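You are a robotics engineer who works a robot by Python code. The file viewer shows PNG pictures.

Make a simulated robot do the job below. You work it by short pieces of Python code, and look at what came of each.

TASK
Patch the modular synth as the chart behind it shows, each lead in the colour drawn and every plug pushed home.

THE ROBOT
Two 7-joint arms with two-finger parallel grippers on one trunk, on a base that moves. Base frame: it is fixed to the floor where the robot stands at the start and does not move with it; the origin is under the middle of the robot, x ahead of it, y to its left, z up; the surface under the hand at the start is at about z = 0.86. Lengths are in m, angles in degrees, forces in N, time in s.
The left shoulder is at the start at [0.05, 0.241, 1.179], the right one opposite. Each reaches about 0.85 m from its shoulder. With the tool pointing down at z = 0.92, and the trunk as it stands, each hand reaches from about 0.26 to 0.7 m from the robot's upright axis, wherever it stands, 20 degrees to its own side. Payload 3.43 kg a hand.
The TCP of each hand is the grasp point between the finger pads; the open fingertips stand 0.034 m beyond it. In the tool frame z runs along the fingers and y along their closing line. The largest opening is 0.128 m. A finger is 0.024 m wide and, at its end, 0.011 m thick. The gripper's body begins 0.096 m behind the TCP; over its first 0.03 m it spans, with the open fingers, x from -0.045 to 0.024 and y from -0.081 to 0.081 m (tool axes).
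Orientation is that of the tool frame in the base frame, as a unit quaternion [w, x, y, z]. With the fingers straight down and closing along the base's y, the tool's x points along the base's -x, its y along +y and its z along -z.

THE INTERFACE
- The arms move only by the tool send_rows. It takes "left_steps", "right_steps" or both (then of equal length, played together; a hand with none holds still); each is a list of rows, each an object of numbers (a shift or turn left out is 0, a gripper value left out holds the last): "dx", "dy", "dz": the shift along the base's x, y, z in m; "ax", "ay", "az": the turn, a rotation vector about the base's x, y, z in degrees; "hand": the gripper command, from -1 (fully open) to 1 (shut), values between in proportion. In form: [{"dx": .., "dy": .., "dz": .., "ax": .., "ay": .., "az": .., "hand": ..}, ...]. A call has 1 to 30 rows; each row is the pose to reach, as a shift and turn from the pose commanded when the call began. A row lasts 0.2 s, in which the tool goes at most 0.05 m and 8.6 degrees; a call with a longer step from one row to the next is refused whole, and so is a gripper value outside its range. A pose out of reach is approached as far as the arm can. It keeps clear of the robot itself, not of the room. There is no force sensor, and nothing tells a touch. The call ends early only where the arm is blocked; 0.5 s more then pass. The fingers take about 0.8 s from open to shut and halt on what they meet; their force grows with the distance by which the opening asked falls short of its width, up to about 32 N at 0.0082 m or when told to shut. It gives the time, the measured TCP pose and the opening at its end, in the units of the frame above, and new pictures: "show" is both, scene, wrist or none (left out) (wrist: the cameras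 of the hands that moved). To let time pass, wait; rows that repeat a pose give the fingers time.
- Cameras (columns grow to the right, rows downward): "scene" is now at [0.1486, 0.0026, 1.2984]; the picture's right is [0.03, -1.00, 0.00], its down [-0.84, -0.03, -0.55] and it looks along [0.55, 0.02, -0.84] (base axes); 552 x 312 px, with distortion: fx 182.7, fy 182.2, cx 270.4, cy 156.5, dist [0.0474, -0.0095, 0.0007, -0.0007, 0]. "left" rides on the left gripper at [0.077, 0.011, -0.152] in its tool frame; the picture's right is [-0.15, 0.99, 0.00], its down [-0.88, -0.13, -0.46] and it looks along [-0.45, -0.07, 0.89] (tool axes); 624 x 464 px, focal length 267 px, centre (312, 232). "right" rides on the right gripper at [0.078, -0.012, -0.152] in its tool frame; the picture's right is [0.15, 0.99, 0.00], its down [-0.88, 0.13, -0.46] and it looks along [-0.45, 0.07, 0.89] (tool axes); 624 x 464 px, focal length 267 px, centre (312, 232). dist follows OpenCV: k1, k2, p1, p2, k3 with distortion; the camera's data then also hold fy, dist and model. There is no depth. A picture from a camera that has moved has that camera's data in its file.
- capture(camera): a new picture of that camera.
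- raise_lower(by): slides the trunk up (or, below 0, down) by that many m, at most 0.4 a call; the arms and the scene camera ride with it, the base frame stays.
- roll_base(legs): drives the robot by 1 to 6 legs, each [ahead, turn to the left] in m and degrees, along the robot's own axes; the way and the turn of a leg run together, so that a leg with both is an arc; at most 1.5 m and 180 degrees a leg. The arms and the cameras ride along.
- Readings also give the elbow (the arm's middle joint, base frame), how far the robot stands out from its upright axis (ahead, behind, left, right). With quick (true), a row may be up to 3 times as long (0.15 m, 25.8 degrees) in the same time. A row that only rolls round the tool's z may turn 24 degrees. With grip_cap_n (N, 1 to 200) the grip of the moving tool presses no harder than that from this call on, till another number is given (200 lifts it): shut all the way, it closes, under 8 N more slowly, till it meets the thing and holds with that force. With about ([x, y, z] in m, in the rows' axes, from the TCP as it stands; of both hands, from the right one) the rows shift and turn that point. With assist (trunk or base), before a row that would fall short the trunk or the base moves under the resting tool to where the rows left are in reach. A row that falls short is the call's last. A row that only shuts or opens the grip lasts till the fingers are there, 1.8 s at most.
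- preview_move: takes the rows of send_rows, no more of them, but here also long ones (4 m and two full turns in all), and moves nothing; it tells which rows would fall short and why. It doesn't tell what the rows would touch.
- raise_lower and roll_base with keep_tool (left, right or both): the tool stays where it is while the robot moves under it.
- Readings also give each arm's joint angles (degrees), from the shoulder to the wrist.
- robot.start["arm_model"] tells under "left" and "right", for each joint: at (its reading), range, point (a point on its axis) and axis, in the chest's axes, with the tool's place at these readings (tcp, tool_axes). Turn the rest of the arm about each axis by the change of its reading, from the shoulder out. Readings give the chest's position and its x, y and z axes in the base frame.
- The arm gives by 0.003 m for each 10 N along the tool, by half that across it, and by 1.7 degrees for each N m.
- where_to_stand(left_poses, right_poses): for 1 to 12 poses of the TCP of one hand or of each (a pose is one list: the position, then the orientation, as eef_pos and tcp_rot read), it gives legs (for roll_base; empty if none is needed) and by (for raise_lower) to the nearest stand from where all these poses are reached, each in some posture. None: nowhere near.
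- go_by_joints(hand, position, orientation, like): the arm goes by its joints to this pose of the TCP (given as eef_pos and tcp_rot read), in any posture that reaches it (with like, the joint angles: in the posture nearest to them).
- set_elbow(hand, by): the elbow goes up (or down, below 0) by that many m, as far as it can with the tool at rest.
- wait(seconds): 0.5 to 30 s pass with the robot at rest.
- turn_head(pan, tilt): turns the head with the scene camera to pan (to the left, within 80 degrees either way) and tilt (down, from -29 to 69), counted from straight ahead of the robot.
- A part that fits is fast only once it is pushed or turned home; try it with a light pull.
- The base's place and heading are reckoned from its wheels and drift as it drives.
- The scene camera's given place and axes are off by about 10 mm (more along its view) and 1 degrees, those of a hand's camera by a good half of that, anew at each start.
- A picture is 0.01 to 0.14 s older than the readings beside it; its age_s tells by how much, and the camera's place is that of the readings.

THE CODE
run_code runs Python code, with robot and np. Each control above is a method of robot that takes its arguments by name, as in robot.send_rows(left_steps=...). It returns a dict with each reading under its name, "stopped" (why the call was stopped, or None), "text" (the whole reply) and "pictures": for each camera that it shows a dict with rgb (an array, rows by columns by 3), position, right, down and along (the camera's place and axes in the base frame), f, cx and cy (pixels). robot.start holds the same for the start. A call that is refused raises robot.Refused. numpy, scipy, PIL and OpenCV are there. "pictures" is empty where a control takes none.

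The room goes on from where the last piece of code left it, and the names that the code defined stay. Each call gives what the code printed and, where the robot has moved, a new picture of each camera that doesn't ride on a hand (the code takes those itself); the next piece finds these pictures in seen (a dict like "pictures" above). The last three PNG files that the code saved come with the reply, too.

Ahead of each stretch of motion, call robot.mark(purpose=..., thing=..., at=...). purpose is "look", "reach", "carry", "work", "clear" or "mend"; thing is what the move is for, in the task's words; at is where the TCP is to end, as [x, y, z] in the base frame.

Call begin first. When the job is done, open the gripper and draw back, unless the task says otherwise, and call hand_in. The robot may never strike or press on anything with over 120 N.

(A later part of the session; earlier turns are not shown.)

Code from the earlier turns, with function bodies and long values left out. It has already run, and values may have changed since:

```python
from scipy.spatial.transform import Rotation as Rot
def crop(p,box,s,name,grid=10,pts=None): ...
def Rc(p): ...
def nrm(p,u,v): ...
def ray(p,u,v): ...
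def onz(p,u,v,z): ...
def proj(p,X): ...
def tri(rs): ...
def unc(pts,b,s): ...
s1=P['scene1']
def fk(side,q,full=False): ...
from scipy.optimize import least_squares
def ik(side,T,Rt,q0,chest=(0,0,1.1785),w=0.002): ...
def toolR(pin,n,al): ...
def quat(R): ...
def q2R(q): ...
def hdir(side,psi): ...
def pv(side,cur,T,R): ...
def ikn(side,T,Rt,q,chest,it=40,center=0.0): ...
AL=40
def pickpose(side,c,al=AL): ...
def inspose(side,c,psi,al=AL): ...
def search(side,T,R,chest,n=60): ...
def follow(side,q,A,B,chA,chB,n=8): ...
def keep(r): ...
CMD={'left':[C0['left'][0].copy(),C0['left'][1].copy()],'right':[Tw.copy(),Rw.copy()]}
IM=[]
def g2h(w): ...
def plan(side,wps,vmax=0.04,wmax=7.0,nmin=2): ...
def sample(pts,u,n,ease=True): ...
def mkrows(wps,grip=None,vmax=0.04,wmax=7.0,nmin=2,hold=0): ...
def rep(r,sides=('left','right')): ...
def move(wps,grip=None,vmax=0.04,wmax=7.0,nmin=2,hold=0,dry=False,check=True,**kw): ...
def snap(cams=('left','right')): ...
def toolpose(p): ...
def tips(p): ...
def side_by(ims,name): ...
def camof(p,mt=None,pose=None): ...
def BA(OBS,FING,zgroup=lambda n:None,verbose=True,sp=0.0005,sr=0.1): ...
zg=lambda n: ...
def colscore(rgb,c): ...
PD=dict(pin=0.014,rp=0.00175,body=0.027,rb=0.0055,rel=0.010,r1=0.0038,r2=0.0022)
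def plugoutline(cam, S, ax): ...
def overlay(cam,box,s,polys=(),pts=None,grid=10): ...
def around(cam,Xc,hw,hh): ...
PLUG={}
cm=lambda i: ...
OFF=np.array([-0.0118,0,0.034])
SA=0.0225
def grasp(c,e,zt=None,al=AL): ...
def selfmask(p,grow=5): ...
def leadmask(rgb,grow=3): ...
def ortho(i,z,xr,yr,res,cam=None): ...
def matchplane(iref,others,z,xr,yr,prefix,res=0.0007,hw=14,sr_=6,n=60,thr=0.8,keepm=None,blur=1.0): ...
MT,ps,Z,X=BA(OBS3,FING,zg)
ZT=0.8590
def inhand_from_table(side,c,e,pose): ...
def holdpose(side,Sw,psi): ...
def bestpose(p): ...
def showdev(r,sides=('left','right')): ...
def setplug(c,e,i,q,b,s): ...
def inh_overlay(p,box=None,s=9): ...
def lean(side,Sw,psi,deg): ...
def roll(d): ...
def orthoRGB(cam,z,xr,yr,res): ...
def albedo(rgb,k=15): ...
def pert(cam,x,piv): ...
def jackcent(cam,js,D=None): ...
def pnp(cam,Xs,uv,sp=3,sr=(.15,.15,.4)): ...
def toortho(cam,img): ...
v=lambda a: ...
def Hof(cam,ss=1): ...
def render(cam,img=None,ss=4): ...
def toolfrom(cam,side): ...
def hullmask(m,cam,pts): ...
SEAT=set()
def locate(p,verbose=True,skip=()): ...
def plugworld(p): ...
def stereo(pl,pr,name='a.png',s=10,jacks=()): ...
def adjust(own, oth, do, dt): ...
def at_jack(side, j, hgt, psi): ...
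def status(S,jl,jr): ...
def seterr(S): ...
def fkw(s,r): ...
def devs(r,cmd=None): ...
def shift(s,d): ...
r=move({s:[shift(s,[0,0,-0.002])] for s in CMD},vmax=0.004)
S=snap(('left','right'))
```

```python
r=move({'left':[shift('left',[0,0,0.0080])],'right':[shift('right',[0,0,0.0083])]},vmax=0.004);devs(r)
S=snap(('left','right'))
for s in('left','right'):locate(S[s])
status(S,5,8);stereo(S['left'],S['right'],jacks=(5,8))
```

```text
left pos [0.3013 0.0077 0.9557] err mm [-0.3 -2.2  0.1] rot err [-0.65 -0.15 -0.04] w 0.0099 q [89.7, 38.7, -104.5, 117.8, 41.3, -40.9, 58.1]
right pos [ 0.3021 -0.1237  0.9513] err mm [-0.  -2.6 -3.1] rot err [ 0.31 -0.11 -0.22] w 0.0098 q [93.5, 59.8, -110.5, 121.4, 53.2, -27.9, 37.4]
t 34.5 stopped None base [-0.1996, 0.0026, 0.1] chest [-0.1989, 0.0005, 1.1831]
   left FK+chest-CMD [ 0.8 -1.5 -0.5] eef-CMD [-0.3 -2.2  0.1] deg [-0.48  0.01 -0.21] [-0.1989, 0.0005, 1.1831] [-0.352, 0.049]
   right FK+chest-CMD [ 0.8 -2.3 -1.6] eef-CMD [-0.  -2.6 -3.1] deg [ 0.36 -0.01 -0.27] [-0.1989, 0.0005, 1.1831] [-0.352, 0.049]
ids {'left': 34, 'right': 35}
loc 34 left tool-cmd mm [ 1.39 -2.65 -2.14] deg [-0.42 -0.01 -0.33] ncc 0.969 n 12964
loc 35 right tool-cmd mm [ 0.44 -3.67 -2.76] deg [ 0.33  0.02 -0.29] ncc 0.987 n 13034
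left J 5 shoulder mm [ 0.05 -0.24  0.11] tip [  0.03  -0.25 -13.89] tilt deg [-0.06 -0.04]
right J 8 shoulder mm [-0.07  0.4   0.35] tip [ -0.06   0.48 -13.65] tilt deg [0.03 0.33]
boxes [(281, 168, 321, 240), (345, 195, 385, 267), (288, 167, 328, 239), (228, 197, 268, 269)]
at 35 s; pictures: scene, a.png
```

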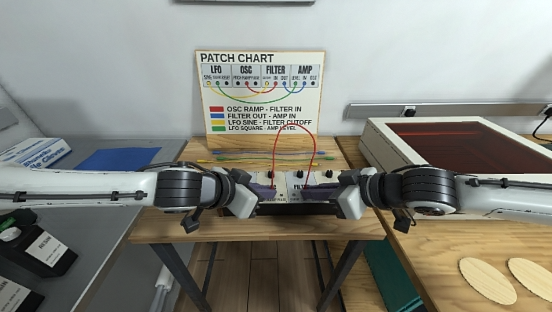

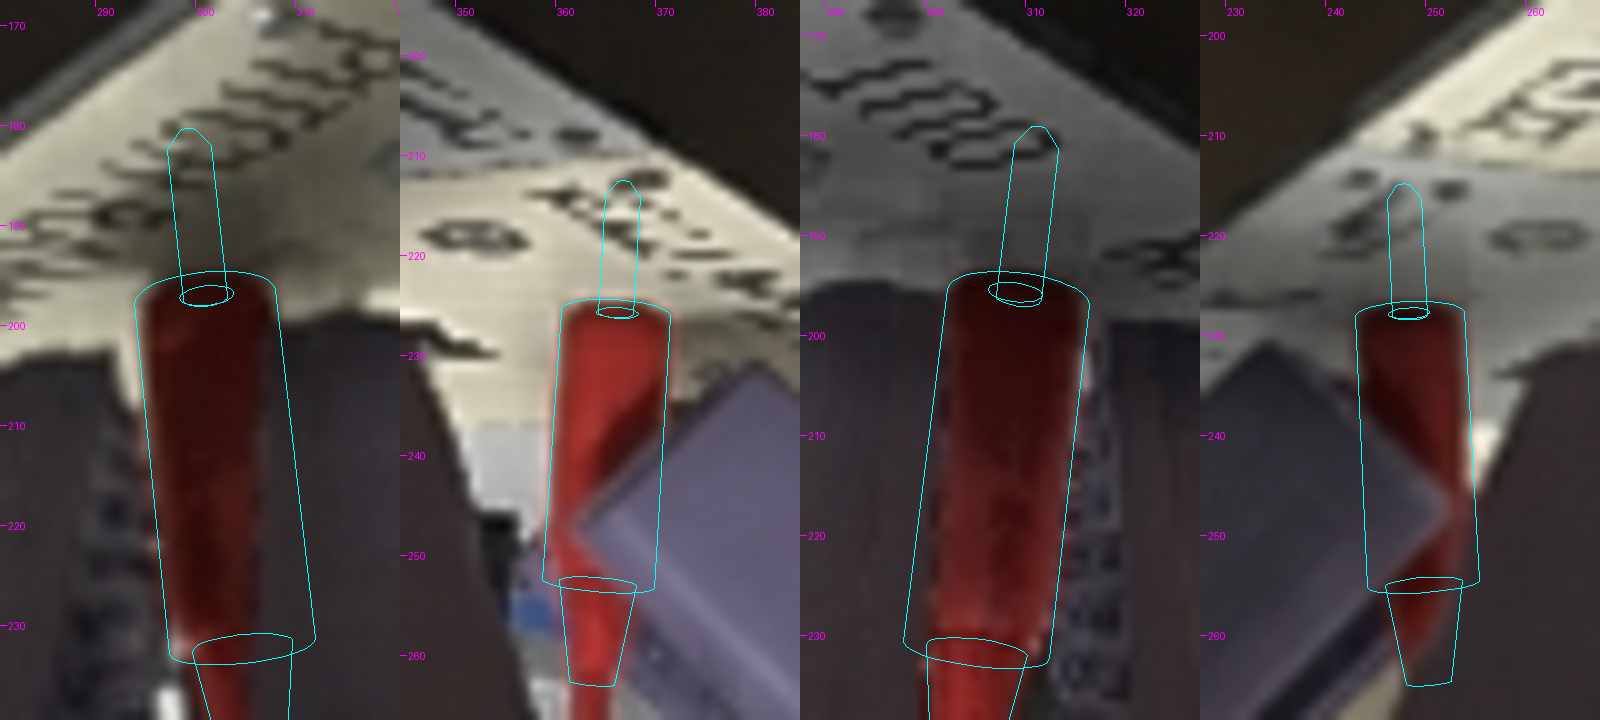

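```python
r=move({'left':[shift('left',[0,0,0.0013])],'right':[shift('right',[0,0,0.0020])]},vmax=0.004);devs(r)
S=snap(('left','right'))
for s in('left','right'):locate(S[s])
status(S,5,8)
```

```text
left pos [0.3015 0.0075 0.9559] err mm [-0.1 -2.4 -1. ] rot err [-0.33  0.22 -0.13] w 0.0099 q [89.9, 38.5, -104.5, 117.6, 41.9, -41.1, 57.9]
right pos [ 0.3016 -0.1232  0.9522] err mm [-0.5 -2.1 -4.2] rot err [ 0.04  0.39 -0.07] w 0.0098 q [93.8, 59.5, -110.6, 121.3, 53.9, -28.3, 37.2]
t 35.2 stopped None base [-0.1997, 0.0026, 0.1] chest [-0.1988, 0.0005, 1.1833]
   left FK+chest-CMD [ 1.5 -1.6 -1.5] eef-CMD [-0.1 -2.4 -1. ] deg [-0.29  0.24 -0.08] [-0.1988, 0.0005, 1.1833] [-0.352, 0.049]
   right FK+chest-CMD [ 0.8 -1.7 -3.6] eef-CMD [-0.5 -2.1 -4.2] deg [ 0.13  0.36 -0.32] [-0.1988, 0.0005, 1.1833] [-0.352, 0.049]
ids {'left': 36, 'right': 37}
loc 36 left tool-cmd mm [ 1.53 -2.78 -3.33] deg [-0.27  0.15 -0.28] ncc 0.97 n 13070
loc 37 right tool-cmd mm [ 0.57 -3.59 -4.62] deg [ 0.17  0.26 -0.3 ] ncc 0.987 n 13496
left J 5 shoulder mm [ 0.1  -0.25  0.11] tip [  0.04  -0.22 -13.89] tilt deg [-0.22  0.11]
right J 8 shoulder mm [-0.08  0.38  0.35] tip [ -0.13   0.42 -13.65] tilt deg [-0.21  0.17]
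at 35 s; pictures: scene
```

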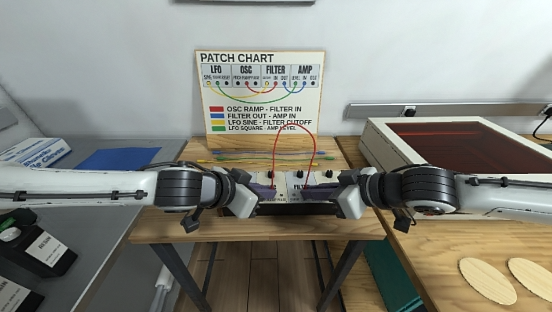

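```python
CMD['left'][0]=CMD['left'][0]+[0.0012,-0.0024,0];CMD['right'][0]=CMD['right'][0]+[0.0006,-0.0034,0];DRIFT=np.array([0,0,-0.001])
robot.mark(purpose='clear',thing='red plugs',at=(CMD['right'][0]-0.05*CMD['right'][1][:,2]).tolist())
r=keep(robot.send_rows(left_steps=[{'hand':g2h(0.024)}],right_steps=[{'hand':g2h(0.024)}]));print(r['left_grip_width'],r['right_grip_width'],r['time'])
SEAT|={5,8};INH={'left':None,'right':None}
def back(s,d): return (CMD[s][0]-d*CMD[s][1][:,2],CMD[s][1])
def waitpose(c,e,dx,z,al=12):
    S_,ax=PLUG[c,e];return np.array([S_[0]+dx,S_[1]-np.sign(S_[1])*0.02,z]),toolR(ax,[0,0,-1],al)
wl=[back('left',0.04),waitpose('blue','L',-0.22,1.03,18)];wr=[back('right',0.04),waitpose('blue','R',-0.22,1.03,12)]
print(wl[-1][0],wr[-1][0])
robot.mark(purpose='reach',thing='blue lead',at=wl[-1][0].tolist())
r=move({'left':wl,'right':wr},grip={'left':g2h(0.028),'right':g2h(0.028)},vmax=0.03,wmax=7);devs(r)
S=snap(('left','right','scene'))
crop(S['scene'],(150,60,410,240),5,'c.png',20)
side_by([crop(S['left'],(0,0,624,400),1,None,0),crop(S['right'],(0,0,624,400),1,None,0)],'b.png')
```

```text
0.024 0.0239 36.3
[0.3823 0.2085 1.03  ] [ 0.3749 -0.2215  1.03  ]
left pos [0.382  0.2101 1.031 ] err mm [-0.3  1.6  1. ] rot err [-0.5   0.06  0.09] w 0.0279 q [110.4, 16.6, -115.1, 61.6, 102.4, -94.3, -52.6]
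right pos [ 0.3765 -0.2212  1.0276] err mm [ 1.6  0.3 -2.4] rot err [ 0.22  0.13 -0.09] w 0.0282 q [111.3, 22.0, -115.2, 65.3, 105.7, -91.0, -52.6]
t 39.8 stopped None base [-0.1997, 0.0026, 0.1] chest [-0.1993, 0.0004, 1.183]
   left FK+chest-CMD [0.1 0.3 0.7] eef-CMD [-0.3  1.6  1. ] deg [-0.48  0.08 -0.04] [-0.1993, 0.0004, 1.183] [-0.352, 0.049]
   right FK+chest-CMD [ 1.5  1.4 -2.8] eef-CMD [ 1.6  0.3 -2.4] deg [ 0.24  0.08 -0.03] [-0.1993, 0.0004, 1.183] [-0.352, 0.049]
ids {'left': 38, 'right': 39, 'scene': 40}
at 40 s; pictures: scene, c.png, b.png
```

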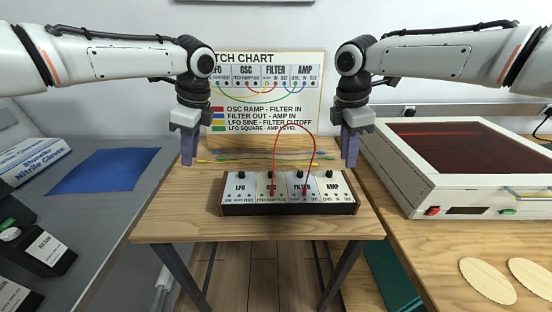

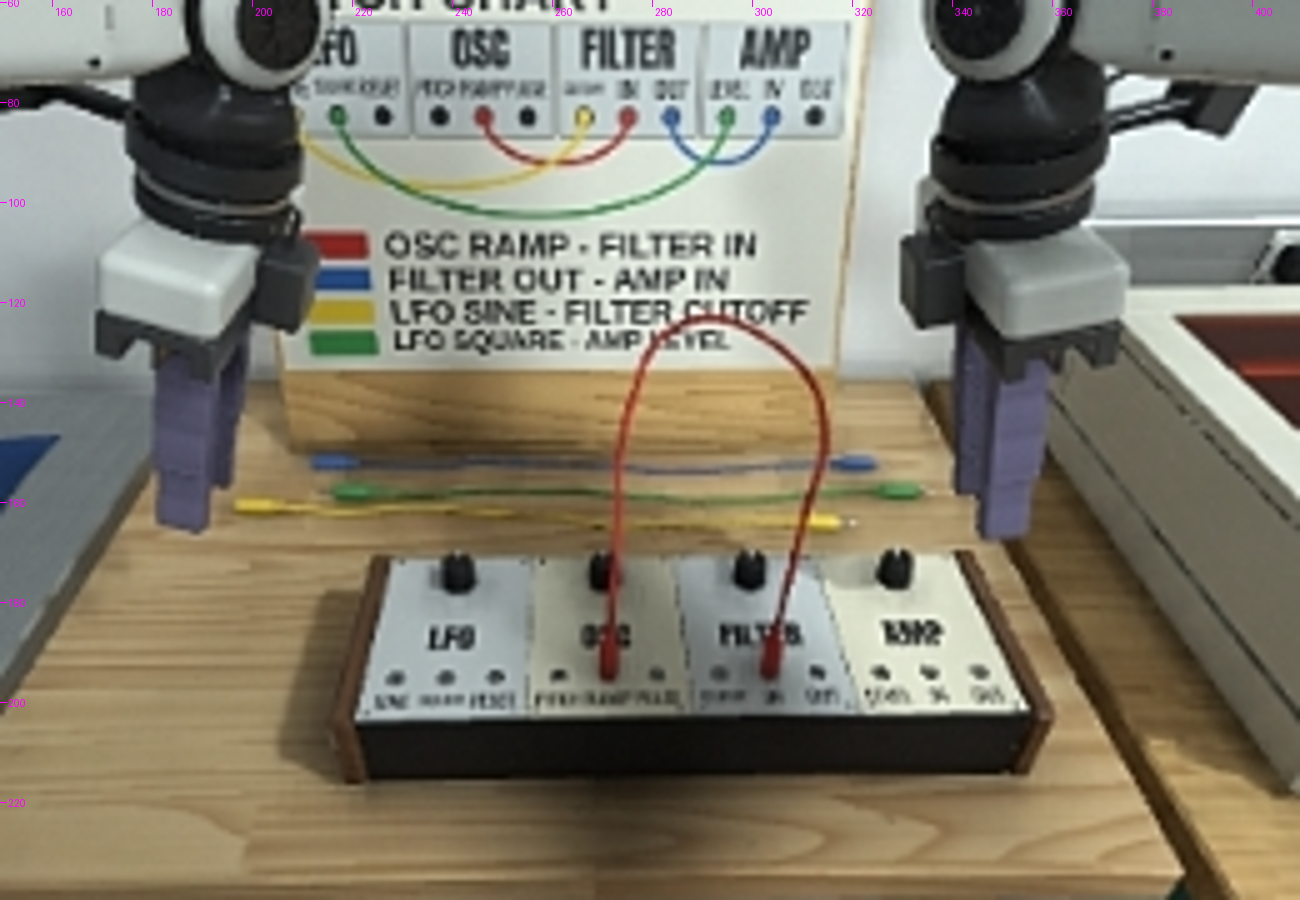

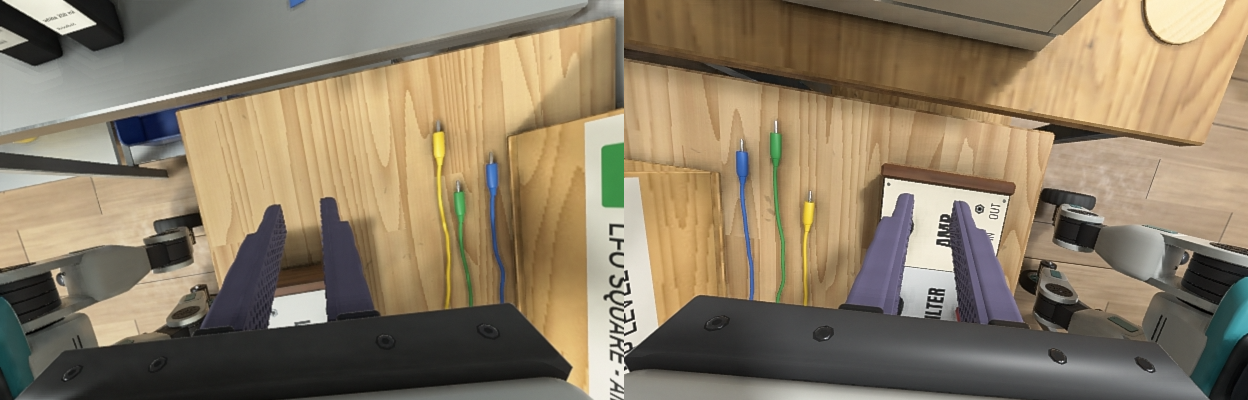

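```python
side_by([crop(IM[6],(400,70,520,230),6,None,10),crop(IM[38],(460,110,560,230),8,None,10)],'a.png')
side_by([crop(IM[39],(60,120,170,250),7,None,10),crop(IM[16],(60,30,180,160),7,None,10)],'b.png')
```

```text
at 40 s; pictures: a.png, b.png
```

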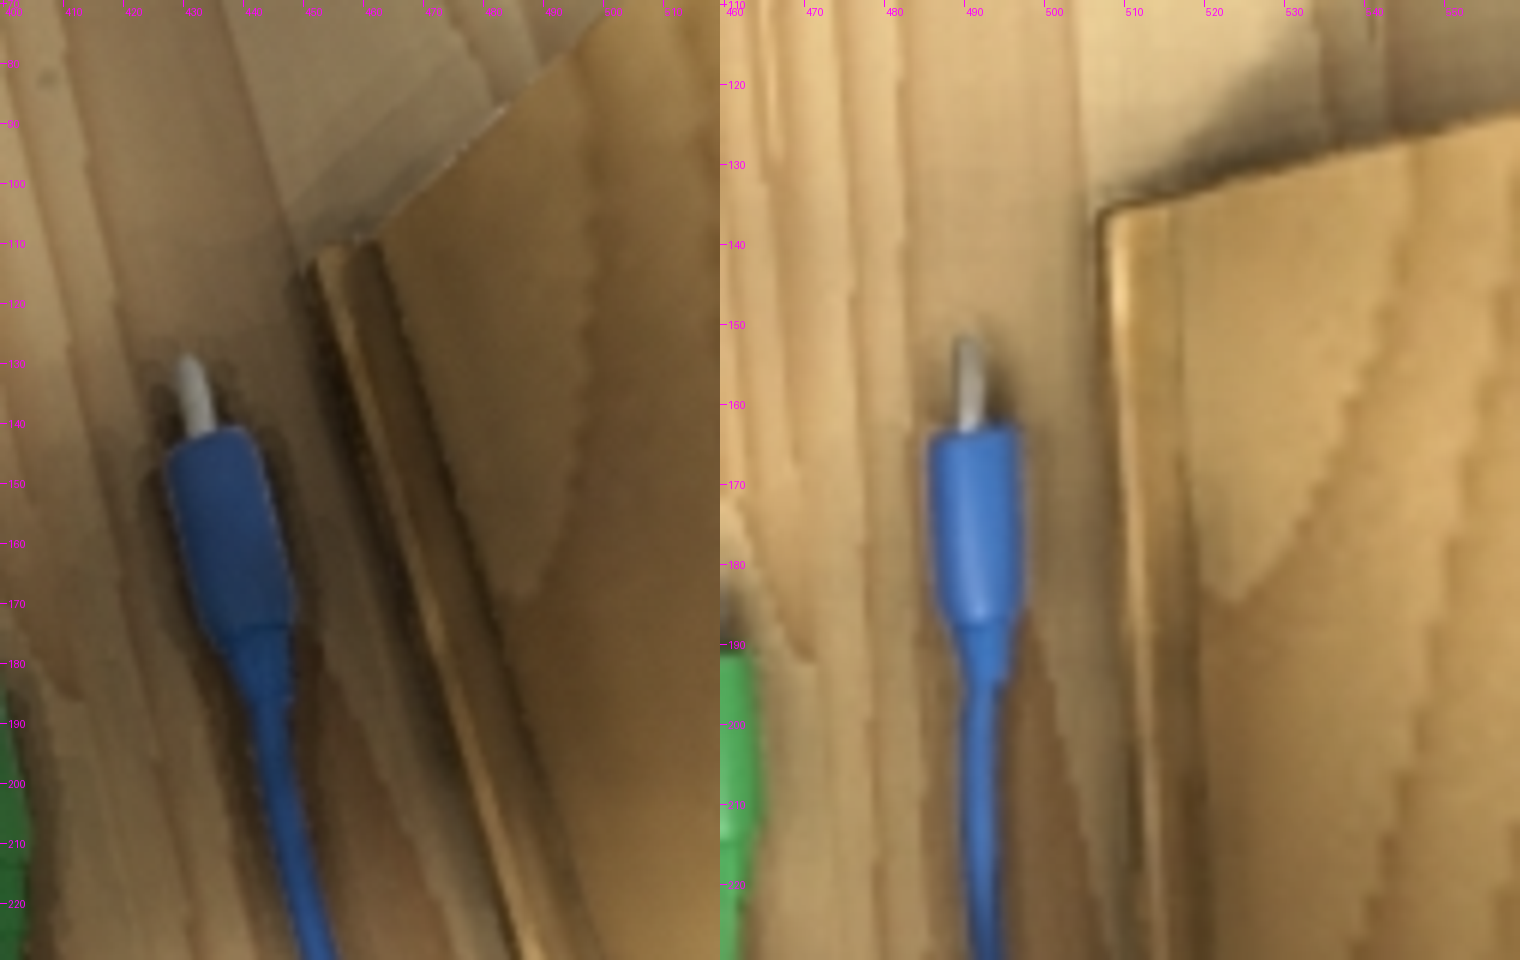

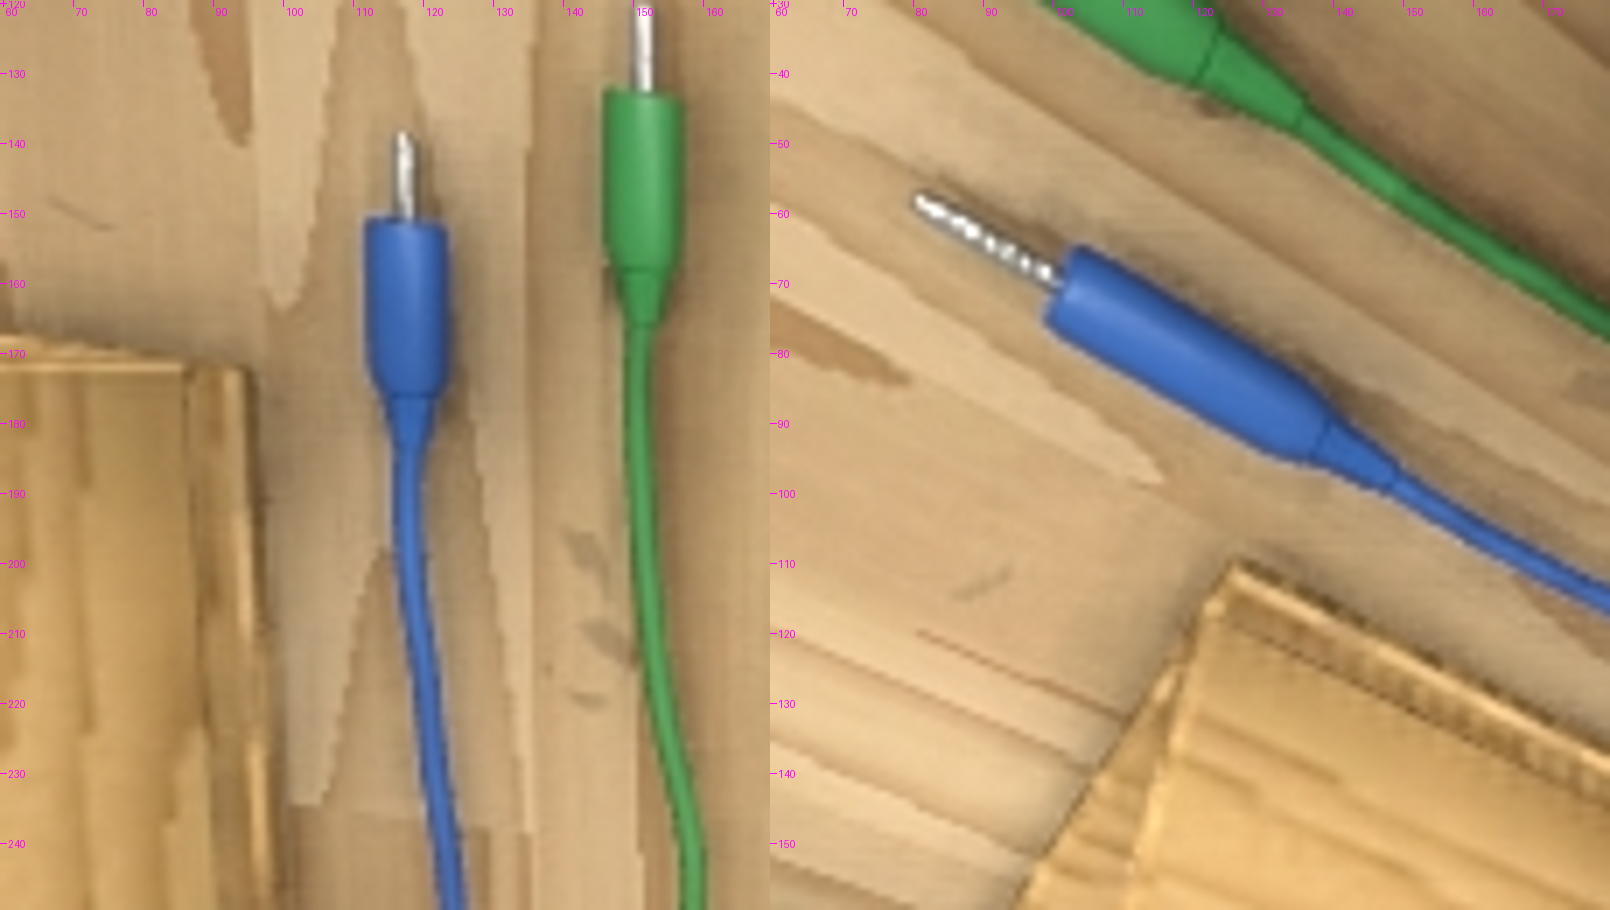

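```python
cb=lambda i:camof(IM[i],MT,ps.get(i))
def T2(*a): 
    X_,e=tri([ray(cb(i),*q) for i,q in a]);return X_.round(4),(np.array(e)*1e3).round(1)
print('L foot corner',T2((6,unc([(308,262)],(400,70),6)[0]),(38,unc([(1102-720,215)],(460,110),8)[0]),(3,unc([(1397,205)],(230,120),7)[0])))
print('L board start',T2((6,unc([(380,240)],(400,70),6)[0]),(38,unc([(1180-720,203)],(460,110),8)[0]),(3,unc([(1452,195)],(230,120),7)[0])))
print('R foot corner',T2((39,unc([(247,368)],(60,120),7)[0]),(16,unc([(1235-770,562)],(60,30),7)[0])))
print('R board start',T2((39,unc([(186,367)],(60,120),7)[0]),(16,unc([(1208-770,605)],(60,30),7)[0])))
side_by([crop(IM[3],(440,40,624,240),4,None,20),crop(IM[38],(480,60,624,260),4,None,20)],'a.png')
side_by([crop(IM[39],(0,130,120,300),5,None,20),crop(IM[16],(40,90,180,300),4,None,20)],'b.png')
```

```text
L foot corner (array([0.6261, 0.2585, 0.8561]), array([0.2, 0.4, 0.5]))
L board start (array([0.634 , 0.2576, 0.8597]), array([0.5, 0.3, 0.7]))
R foot corner (array([ 0.6143, -0.2158,  0.8737]), array([0.6, 0.6]))
R board start (array([ 0.6276, -0.2143,  0.8687]), array([1.2, 1.2]))
at 40 s; pictures: a.png, b.png
```

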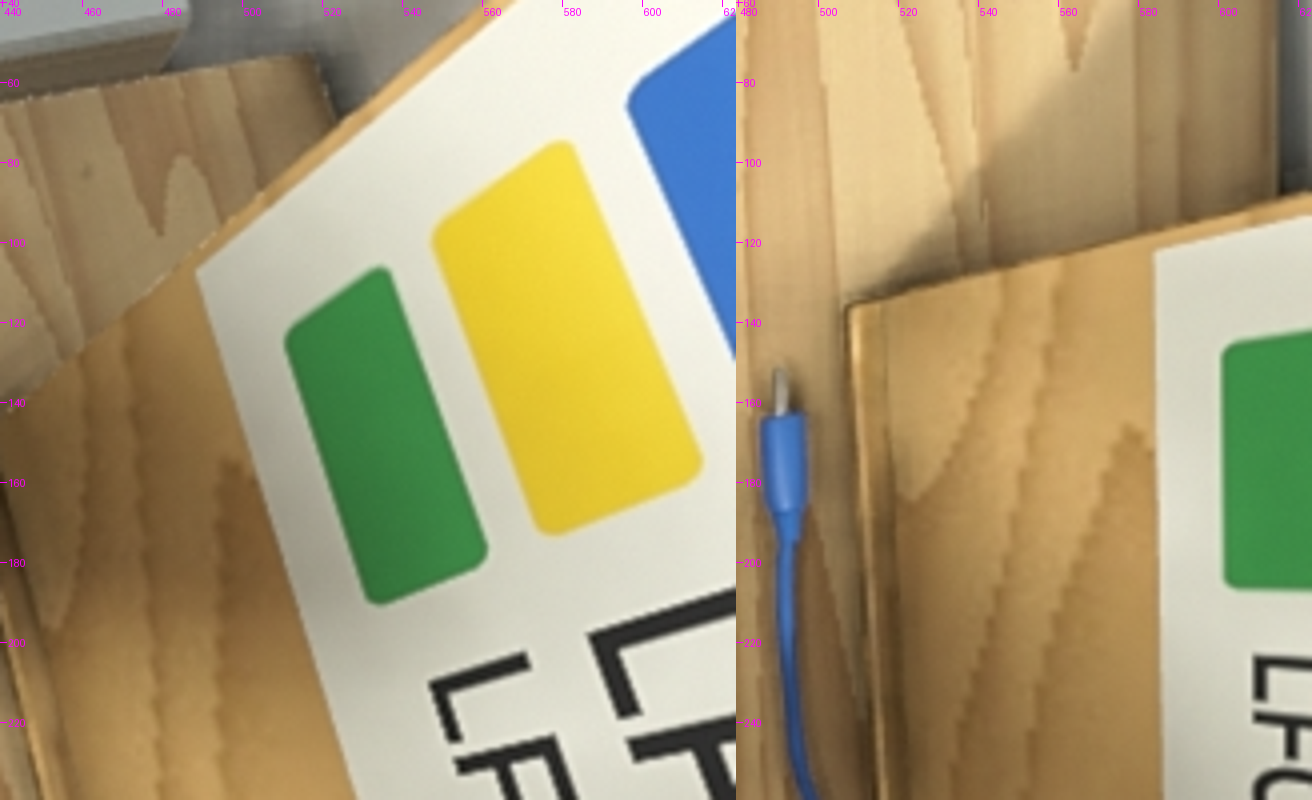

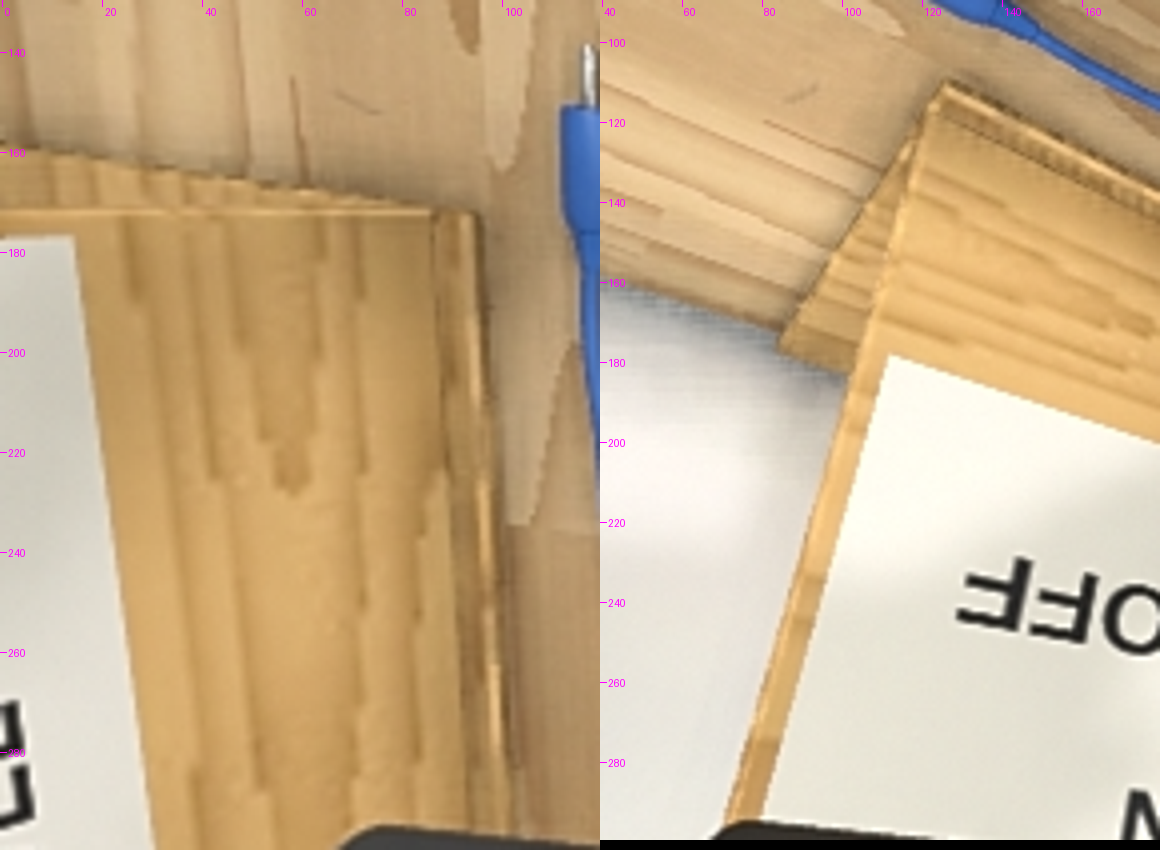

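```python
print('L paper',T2((3,unc([(196,271)],(440,40),4)[0]),(38,unc([(1155-736,252)],(480,60),4)[0])))
print('L green patch',T2((3,unc([(284,337)],(440,40),4)[0]),(38,unc([(1221-736,345)],(480,60),4)[0])))
print('R paper',T2((39,unc([(74,236)],(0,130),5)[0]),(16,unc([(889-600,353)],(40,90),4)[0])))
print('top L',tri([ray(s1,*unc([(208,237)],(120,0),4)[0]),ray(IM[20],194.5,49.5)]),'top R',tri([ray(s1,*unc([(898,241)],(120,0),4)[0]),ray(IM[20],325.5,50.5)]))
print('paper L scene',tri([ray(IM[17],*unc([(208,414)],(140,60),4)[0]),ray(IM[40],*unc([(283,370)],(150,60),5)[0])]))
print('blue tips',T2((6,unc([(188,354)],(400,70),6)[0]),(38,unc([(966-720,338)],(460,110),8)[0])),T2((39,unc([(404,130)],(60,120),7)[0]),(16,unc([(910-770,197)],(60,30),7)[0])))
for i,nm in((6,'L'),(38,'L'),(9,'L'),(15,'L')):pass
side_by([crop(IM[9],(300,0,580,220),3,None,20),crop(IM[10],(60,170,220,320),5,None,20)],'a.png')
```

```text
L paper (array([0.6515, 0.2537, 0.9232]), array([0.3, 0.3]))
L green patch (array([0.6563, 0.2301, 0.9333]), array([0.5, 0.5]))
R paper (array([ 0.6452, -0.2097,  0.9306]), array([0.8, 0.8]))
top L (array([0.7692, 0.2837, 1.2304]), [np.float64(0.0006981526394318409), np.float64(0.0006981526394314876)]) top R (array([ 0.7047, -0.1915,  1.2383]), [np.float64(0.001019657091935111), np.float64(0.0010196570919353744)])
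paper L scene (array([0.6632, 0.2744, 0.9319]), [np.float64(0.0037135245936320096), np.float64(0.003713524593632117)])
blue tips (array([0.6034, 0.2442, 0.8606]), array([0.8, 0.8])) (array([ 0.5862, -0.2566,  0.8775]), array([0.2, 0.2]))
at 40 s; pictures: a.png
```

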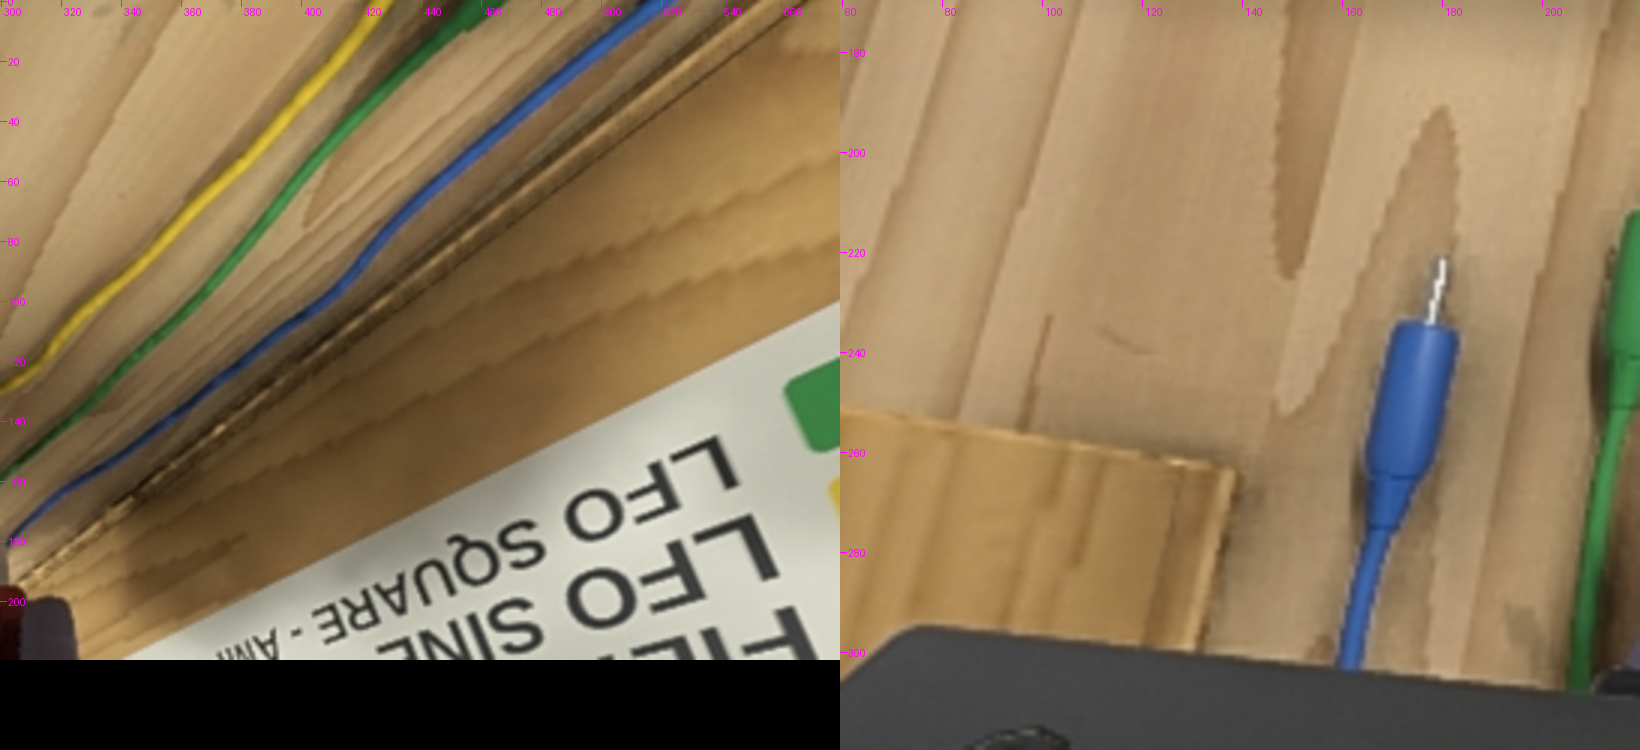

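```python
ct=camof(IM[3],MT,(np.zeros(3),np.eye(3)))
for uv in[(510,303),(571,369),(65,351),(0,418)]:
    o,d=ray(ct,*uv);print(uv,'z=-.096',(o+d*(-.096-o[2])/d[2]).round(4),'x=.024',(o+d*(.024-o[0])/d[0]).round(4))
for i in (9,10,15,16):
    try: locate(IM[i])
    except Exception as e: print(i,e)
cb=lambda i:IM[i]['loc'] if i in(9,15,16) else camof(IM[i],MT,ps.get(i))
print('R foot',T2((10,unc([(1237-840,470)],(60,170),5)[0]),(16,unc([(1235-770,562)],(60,30),7)[0])))
print('R board start',T2((10,unc([(1182-840,462)],(60,170),5)[0]),(16,unc([(1208-770,605)],(60,30),7)[0])))
print('R blue tip',T2((10,unc([(1444-840,255)],(60,170),5)[0]),(16,unc([(910-770,197)],(60,30),7)[0])))
print('R paper',T2((4,(150,208.5)),(16,unc([(889-600,353)],(40,90),4)[0])))
print('L foot',T2((6,unc([(308,262)],(400,70),6)[0]),(0,unc([(1500,697)],(0,120),4)[0])))
for z in(.859,.864):print(z,onz(cb(6),*unc([(308,262)],(400,70),6)[0],z),onz(cb(6),*unc([(512,955)],(400,70),6)[0],z),onz(cb(10),*unc([(1237-840,470)],(60,170),5)[0],z))
# foot's lower and upper lip edge from the low view 9
for nm,q in(('lip bottom',(600,128)),('lip top',(600,140)),('board start',(600,152))):
    o,d=ray(cb(9),*unc([q],(300,0),3)[0]);print(nm,[(o+d*(z-o[2])/d[2]).round(4) for z in(.8585,.8635)])
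side_by([crop(IM[18],(0,200,240,400),4,None,20),crop(IM[9],(440,0,580,110),5,None,20)],'a.png')
```

```text
(510, 303) z=-.096 [ 0.0216  0.0646 -0.096 ] x=.024 [ 0.024   0.0627 -0.0983]
(571, 369) z=-.096 [-0.009   0.0883 -0.096 ] x=.024 [ 0.024   0.0624 -0.1168]
(65, 351) z=-.096 [ 0.0213 -0.0647 -0.096 ] x=.024 [ 0.024  -0.0607 -0.0986]
(0, 418) z=-.096 [-0.0083 -0.1084 -0.096 ] x=.024 [ 0.024  -0.0607 -0.1166]
loc 9 left tool-cmd mm [-0.78 -1.43 -2.02] deg [-0.37  0.18 -0.18] ncc 0.967 n 19429
loc 10 right tool-cmd mm [ 0.35  0.34 -0.32] deg [ 0.02  0.1  -0.19] ncc 0.993 n 4493
loc 15 left tool-cmd mm [-0.31  1.44 -1.39] deg [-0.27 -0.23  0.19] ncc 0.95 n 10869
loc 16 right tool-cmd mm [-0.85 -1.03 -0.21] deg [0.16 0.01 0.37] ncc 0.985 n 10965
R foot (array([ 0.6231, -0.2135,  0.8622]), array([0.5, 0.5]))
R board start (array([ 0.6321, -0.2137,  0.8627]), array([0.3, 0.3]))
R blue tip (array([ 0.5939, -0.2561,  0.8661]), array([0.4, 0.4]))
R paper (array([ 0.6473, -0.2087,  0.9287]), array([0.9, 0.9]))
L foot (array([0.6233, 0.255 , 0.8616]), array([0.2, 0.2]))
0.859 [0.6245 0.2565 0.859 ] [0.6241 0.1537 0.859 ] [ 0.6243 -0.2132  0.859 ]
0.864 [0.6217 0.2534 0.864 ] [0.6213 0.153  0.864 ] [ 0.6217 -0.213   0.864 ]
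lip bottom [array([0.6259, 0.162 , 0.8585]), array([0.6194, 0.1639, 0.8635])]
lip top [array([0.63  , 0.16  , 0.8585]), array([0.6234, 0.1619, 0.8635])]
board start [array([0.6343, 0.1579, 0.8585]), array([0.6276, 0.1599, 0.8635])]
at 40 s; pictures: a.png
```

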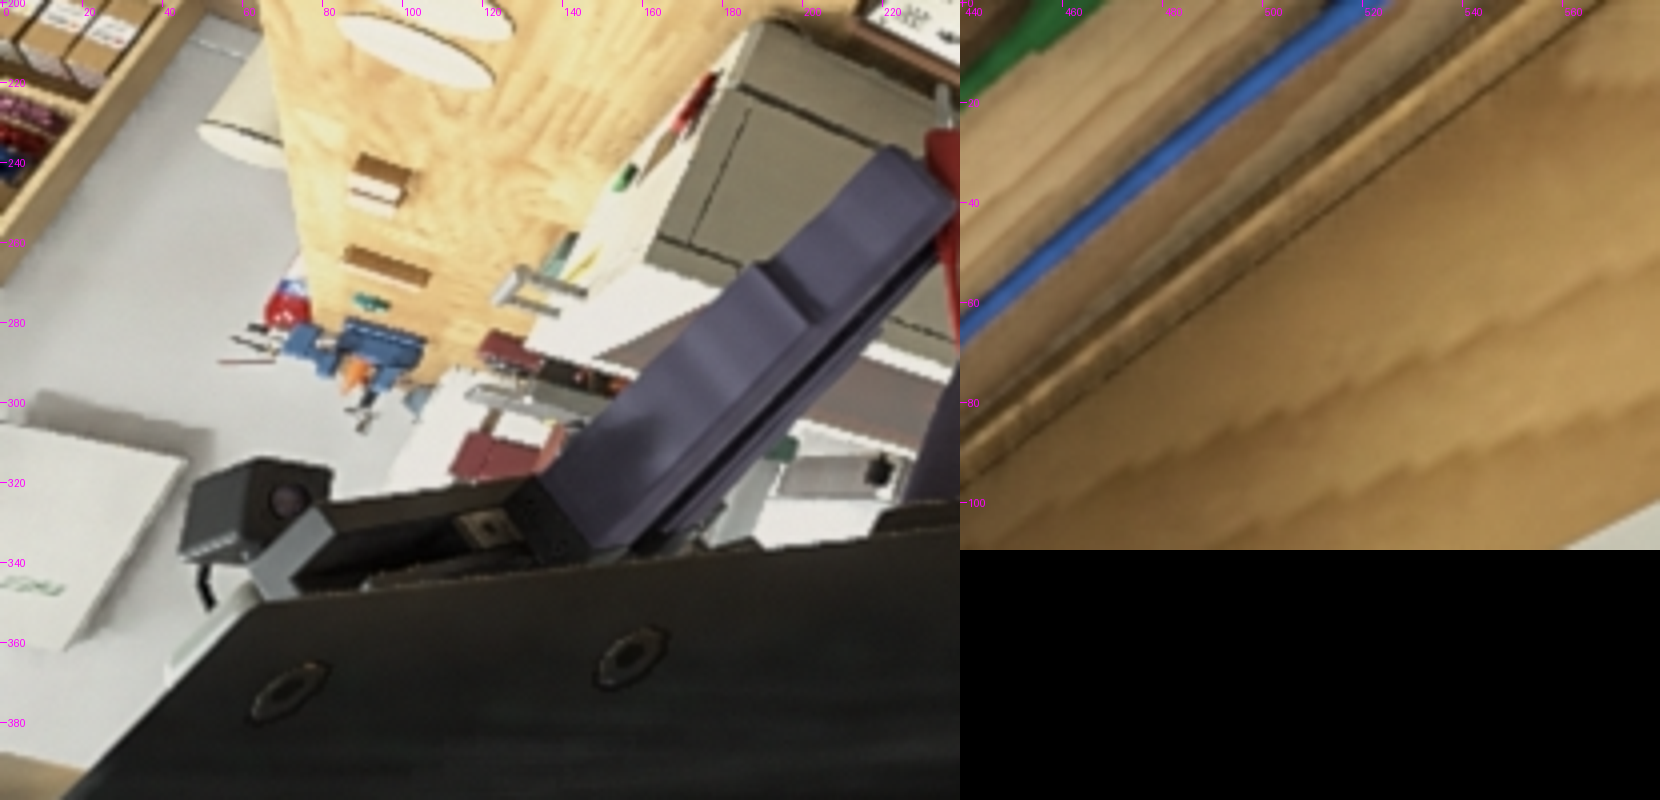

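```python
def roll(d):
    r=keep(robot.roll_base(legs=[[d,0]]))
    for s in CMD: CMD[s][0]=CMD[s][0]+[d,0,0]
    rep(r);devs(r);print(r['chest axes']);return r
def handpts(T,R,w=0.028):
    p=[[x,y,z] for x in(-.023,.023) for y in(-.063,.063) for z in(-.097,)]+[[x,y,z] for x in(-.027,.027) for y in(-.067,.067) for z in(-.116,-.15)]+[[-.045,y,z] for y in(-.025,.025) for z in(-.1,-.15)]
    p+=[[x,y,z] for x in(.06,.105) for y in(-.035,.035) for z in(-.14,-.18)]+[[x,y,-.236] for x in(-.05,.05) for y in(-.05,.05)]
    f=[[x,sg*(w/2+t),z] for x in(-.012,.012) for sg in(-1,1) for t,z in((.011,.034),(.018,.007))]
    return T+np.array(p)@R.T,T+np.array(f)@R.T
def boardgap(poses,w=0.028):
    g=lambda Q:((0.632+0.268*(Q[:,2]-.8625)-Q[:,0])*.966).min()
    return [round(min(g(handpts(T,R,w)[k]) for T,R in poses)*1e3,1) for k in(0,1)]
robot.mark(purpose='reach',thing='blue lead',at=(CMD['left'][0]+[0.2,0,0]).tolist())
r=roll(0.2)
S=snap(('left','right'))
side_by([overlay(camof(S['left']),(250,100,420,290),5,sum([plugoutline(camof(S['left']),*PLUG[c,'L']) for c in('blue','green','yellow')],[])),overlay(camof(S['right']),(240,100,410,290),5,sum([plugoutline(camof(S['right']),*PLUG[c,'R']) for c in('blue','green','yellow')],[]))],'a.png')
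```

```text
left pos [0.5911 0.2145 1.0301] err mm [8.8 6.  0.1] rot err [-0.34 -0.02  0.57] w 0.0279 q [110.4, 16.7, -115.2, 61.9, 102.3, -94.2, -52.4]
right pos [ 0.5884 -0.2143  1.0271] err mm [13.5  7.2 -2.9] rot err [0.23 0.03 0.49] w 0.0282 q [111.4, 22.0, -115.2, 65.4, 105.7, -90.9, -52.5]
t 41.7 stopped None base [0.0107, 0.0017, 0.5] chest [0.0112, 0.0023, 1.1832]
   left FK+chest-CMD [10.2  2.7 -0. ] eef-CMD [8.8 6.  0.1] deg [-0.35  0.03 -0.02] [0.0112, 0.0023, 1.1832] [-0.354, 0.047]
   right FK+chest-CMD [12.2  3.8 -2. ] eef-CMD [13.5  7.2 -2.9] deg [ 0.28 -0.08 -0.02] [0.0112, 0.0023, 1.1832] [-0.354, 0.047]
[[1.0, 0.0084, -0.0005], [-0.0084, 1.0, 0.0], [0.0005, 0.0, 1.0]]
ids {'left': 41, 'right': 42}
at 42 s; pictures: scene, a.png
```

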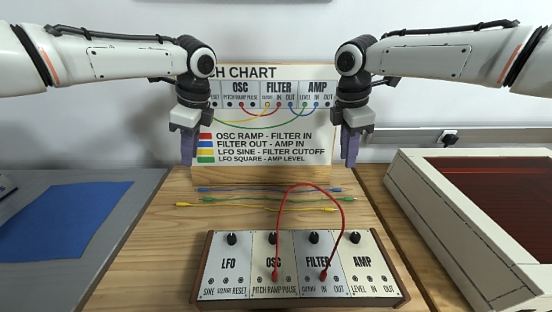

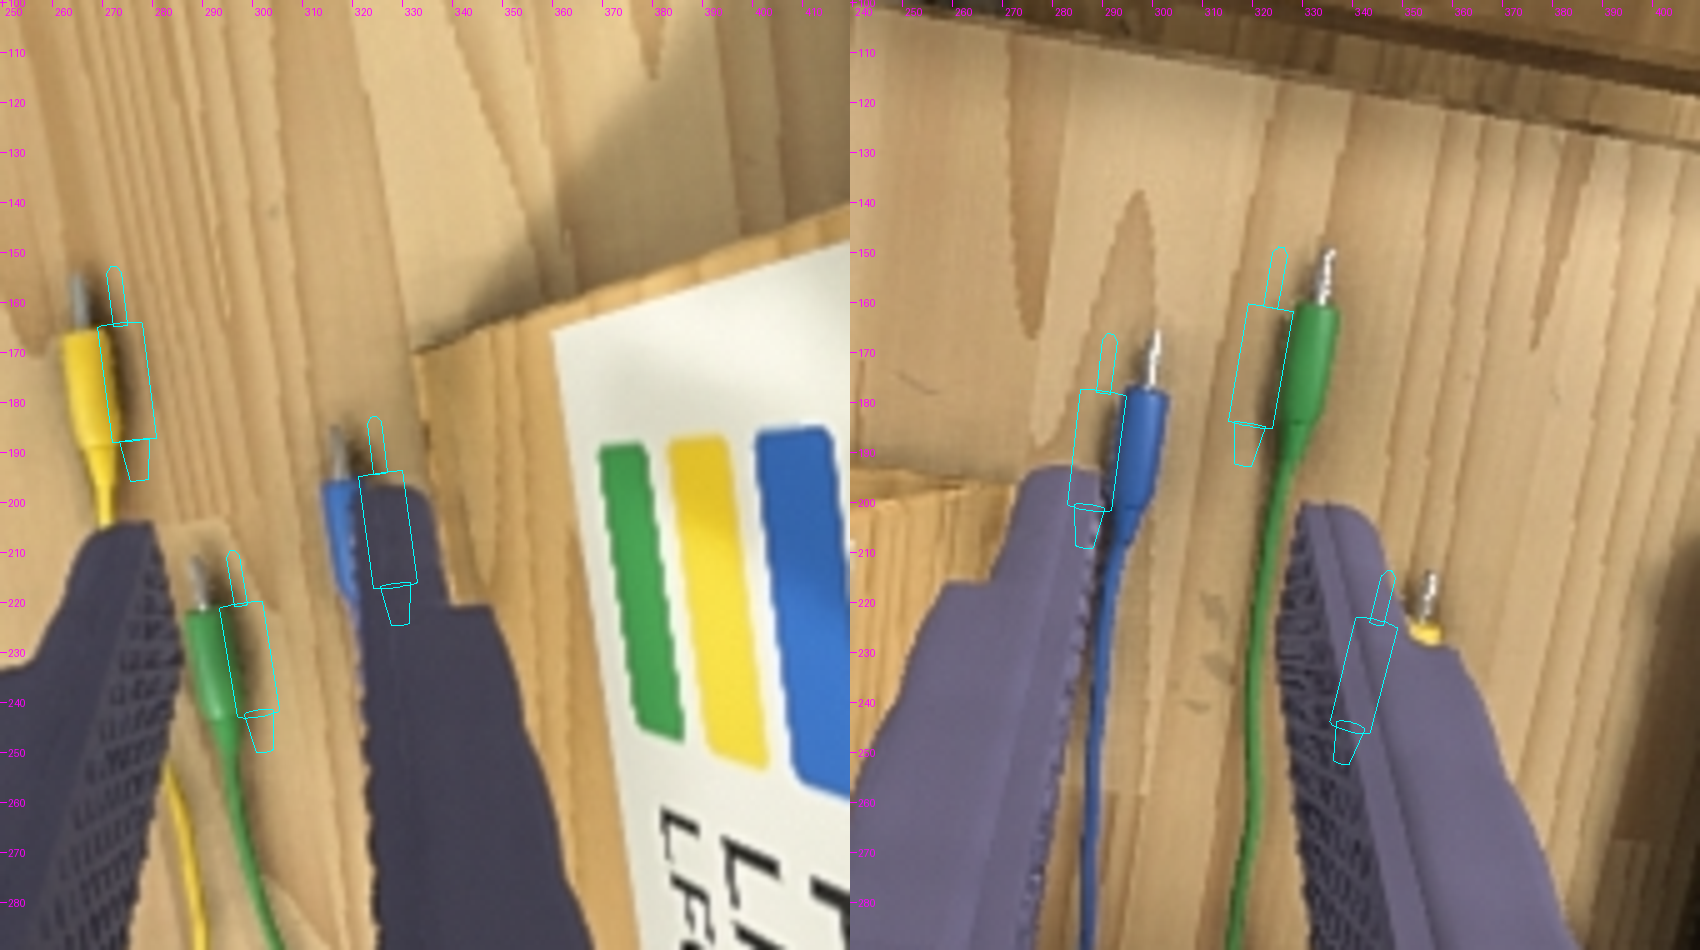

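```python
ps[10]=IM[10]['tl']
def tableloc(p,extra=(),sr_=9,sp=5):
    side=p['cam'];i=p['id'];ps.pop(i,None);out=[]
    for rnd in range(2):
        Xs=[];uv=[]
        for ref in ((6,3) if side=='left' else (10,4)):
            o=matchplane(ref,[i],0.858,(0.24 if side=='left' else 0.44,0.622),(0.13,0.335) if side=='left' else(-0.318,-0.12),'t',res=0.0008,hw=11,sr_=sr_ if rnd==0 else 3,n=120,thr=0.75,blur=1.2)
            a={q[1]:q[2:] for q in o if q[0]==ref}
            for q in o:
                if q[0]==i:Xs.append(onz(cm(ref),*a[q[1]],0.858));uv.append(q[2:])
        for Xw,q in extra:Xs.append(Xw);uv.append(q)
        Xs=np.array(Xs);uv=np.array(uv);c0=camof(p);piv=Xs.mean(0)
        f=lambda x:np.r_[(proj(pert(c0,x,c0['position']),Xs)-uv).ravel()/.3,x/np.r_[sp,sp,2,.2,.2,.5]]
        s=least_squares(f,np.zeros(6),loss='soft_l1');cam=pert(c0,s.x,c0['position']);ps[i]=toolfrom(cam,side)
    p['loc']=cam;p['tl']=ps[i]
    print('tableloc',i,side,'n',len(Xs),'med res',np.median(np.abs(s.fun[:-6])*.3).round(2),'tool-cmd',((ps[i][0]-p['cmd'][0])*1e3).round(2),s.x[3:].round(2),'sd',np.sqrt(np.diag(np.linalg.inv(s.jac.T@s.jac)))[:3].round(2))
    return cam
tipof=lambda c,e:PLUG[c,e][0]+PLUG[c,e][1]*PD['pin']
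for s,d in(('left',[0.009,0.003,0]),('right',[0.011,0.002,0])):
    CMD[s][0]=CMD[s][0]+d;CMD[s][1]=Rot.from_rotvec([0,0,np.radians(0.45)]).as_matrix()@CMD[s][1];S[s]['cmd']=(CMD[s][0].copy(),CMD[s][1].copy())
tableloc(S['left'],[(tipof(c,'L'),unc([q],(250,100),5)[0]) for c,q in dict(yellow=(77,273),green=(196,557),blue=(335,425)).items()])
tableloc(S['right'],[(tipof(c,'R'),unc([q],(240,100),5)[0]) for c,q in dict(yellow=(1432-850,569),green=(1329-850,248),blue=(1156-850,329)).items()])
```

```text
t {41: 14}
t {41: 12}
t {41: 14}
t {41: 13}
tableloc 41 left n 30 med res 0.13 tool-cmd [ 0.   -2.45  0.46] [-0.32 -0.04 -0.55] sd [0.63 1.88 0.8 ]
t {42: 2}
t {42: 3}
t {42: 2}
t {42: 4}
tableloc 42 right n 9 med res 0.24 tool-cmd [-0.64  0.1  -2.  ] [ 0.   -0.06 -0.36] sd [1.19 1.15 1.21]
at 42 s; pictures: none, as the robot has not moved
```

```python
YAW=0.45
def pv(side,cur,T,R):
    Rz=Rot.from_rotvec([0,0,np.radians(YAW)]).as_matrix()
    d=Rz@(T-cur[0]);rv=Rz@np.degrees(Rot.from_matrix(R@cur[1].T).as_rotvec())
    return dict(dx=d[0],dy=d[1],dz=d[2],ax=rv[0],ay=rv[1],az=rv[2])
def sync(p,zw=0.0):
    s=p['cam'];d=p['tl'][0]-p['cmd'][0];d[2]*=zw;CMD[s][0]=CMD[s][0]+d
    yaw=Rot.from_matrix(p['tl'][1]@p['cmd'][1].T).as_rotvec()[2];CMD[s][1]=Rot.from_rotvec([0,0,yaw]).as_matrix()@CMD[s][1]
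sync(S['left']);sync(S['right'],0.8)
def grasp2(c,e,yaw=0,dx=0,zt=None,sa=SA):
    S_,ax=PLUG[c,e];A=S_-ax*sa+[dx,0,0];A[2]=ZT if zt is None else zt
    ax2=Rot.from_rotvec([0,0,np.radians(-yaw if e=='L' else yaw)]).as_matrix()@ax
    R=toolR(ax2,[0,0,-1],AL);return A-R@OFF,R
T,R=grasp2('blue','L',9,-0.0008);print(T,R[:,2])
wl=[(T+[-0.012,0,0.06],R),(T+[0,0,0.015],R)]
sm=move({'left':wl},dry=True,vmax=0.02,wmax=5);print('gap to board',boardgap(sm['left']),boardgap([(T,R)],0.019))
robot.mark(purpose='reach',thing='blue lead, left plug',at=T.tolist())
r=move({'left':wl},grip={'left':g2h(0.019)},vmax=0.02,wmax=5);devs(r)
S=snap(('left',));cam=tableloc(S['left'])
overlay(cam,(230,130,400,290),7,sum([plugoutline(cam,*PLUG[c,'L']) for c in('blue','green','yellow')],[])+[proj(cam,[[.6235,.255,.8625],[.6235,.15,.8625]])]).save('a.png')
```

```text
[0.5983 0.1935 0.8926] [ 0.1223  0.631  -0.766 ]
9 rows; every row is in reach
gap to board [np.float64(14.6), np.float64(9.4)] [np.float64(10.7), np.float64(9.8)]
left pos [0.5991 0.2    0.9077] err mm [0.8 6.5 0.1] rot err [-0.6   0.08  0.71] w 0.019 q [96.7, 1.9, -125.3, 56.9, 86.0, -91.3, -47.3]
t 44.5 stopped None base [0.0112, 0.0017, 0.5] chest [0.0113, 0.002, 1.1816]
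   left FK+chest-CMD [1.9 0.9 0.2] eef-CMD [0.8 6.5 0.1] deg [-0.56  0.23  0.26] [0.0113, 0.002, 1.1816] [-0.354, 0.047]
   right FK+chest-CMD [ 1.9  0.6 -0.8] eef-CMD [ 3.4  5.1 -0.9] deg [ 0.18 -0.04 -0.14] [0.0113, 0.002, 1.1816] [-0.354, 0.047]
ids {'left': 43}
t {43: 2}
t {43: 3}
t {43: 4}
t {43: 5}
tableloc 43 left n 9 med res 0.06 tool-cmd [ 1.17 -1.68  0.21] [-0.24  0.22  0.01] sd [0.71 1.28 1.03]
at 45 s; pictures: scene, a.png
```

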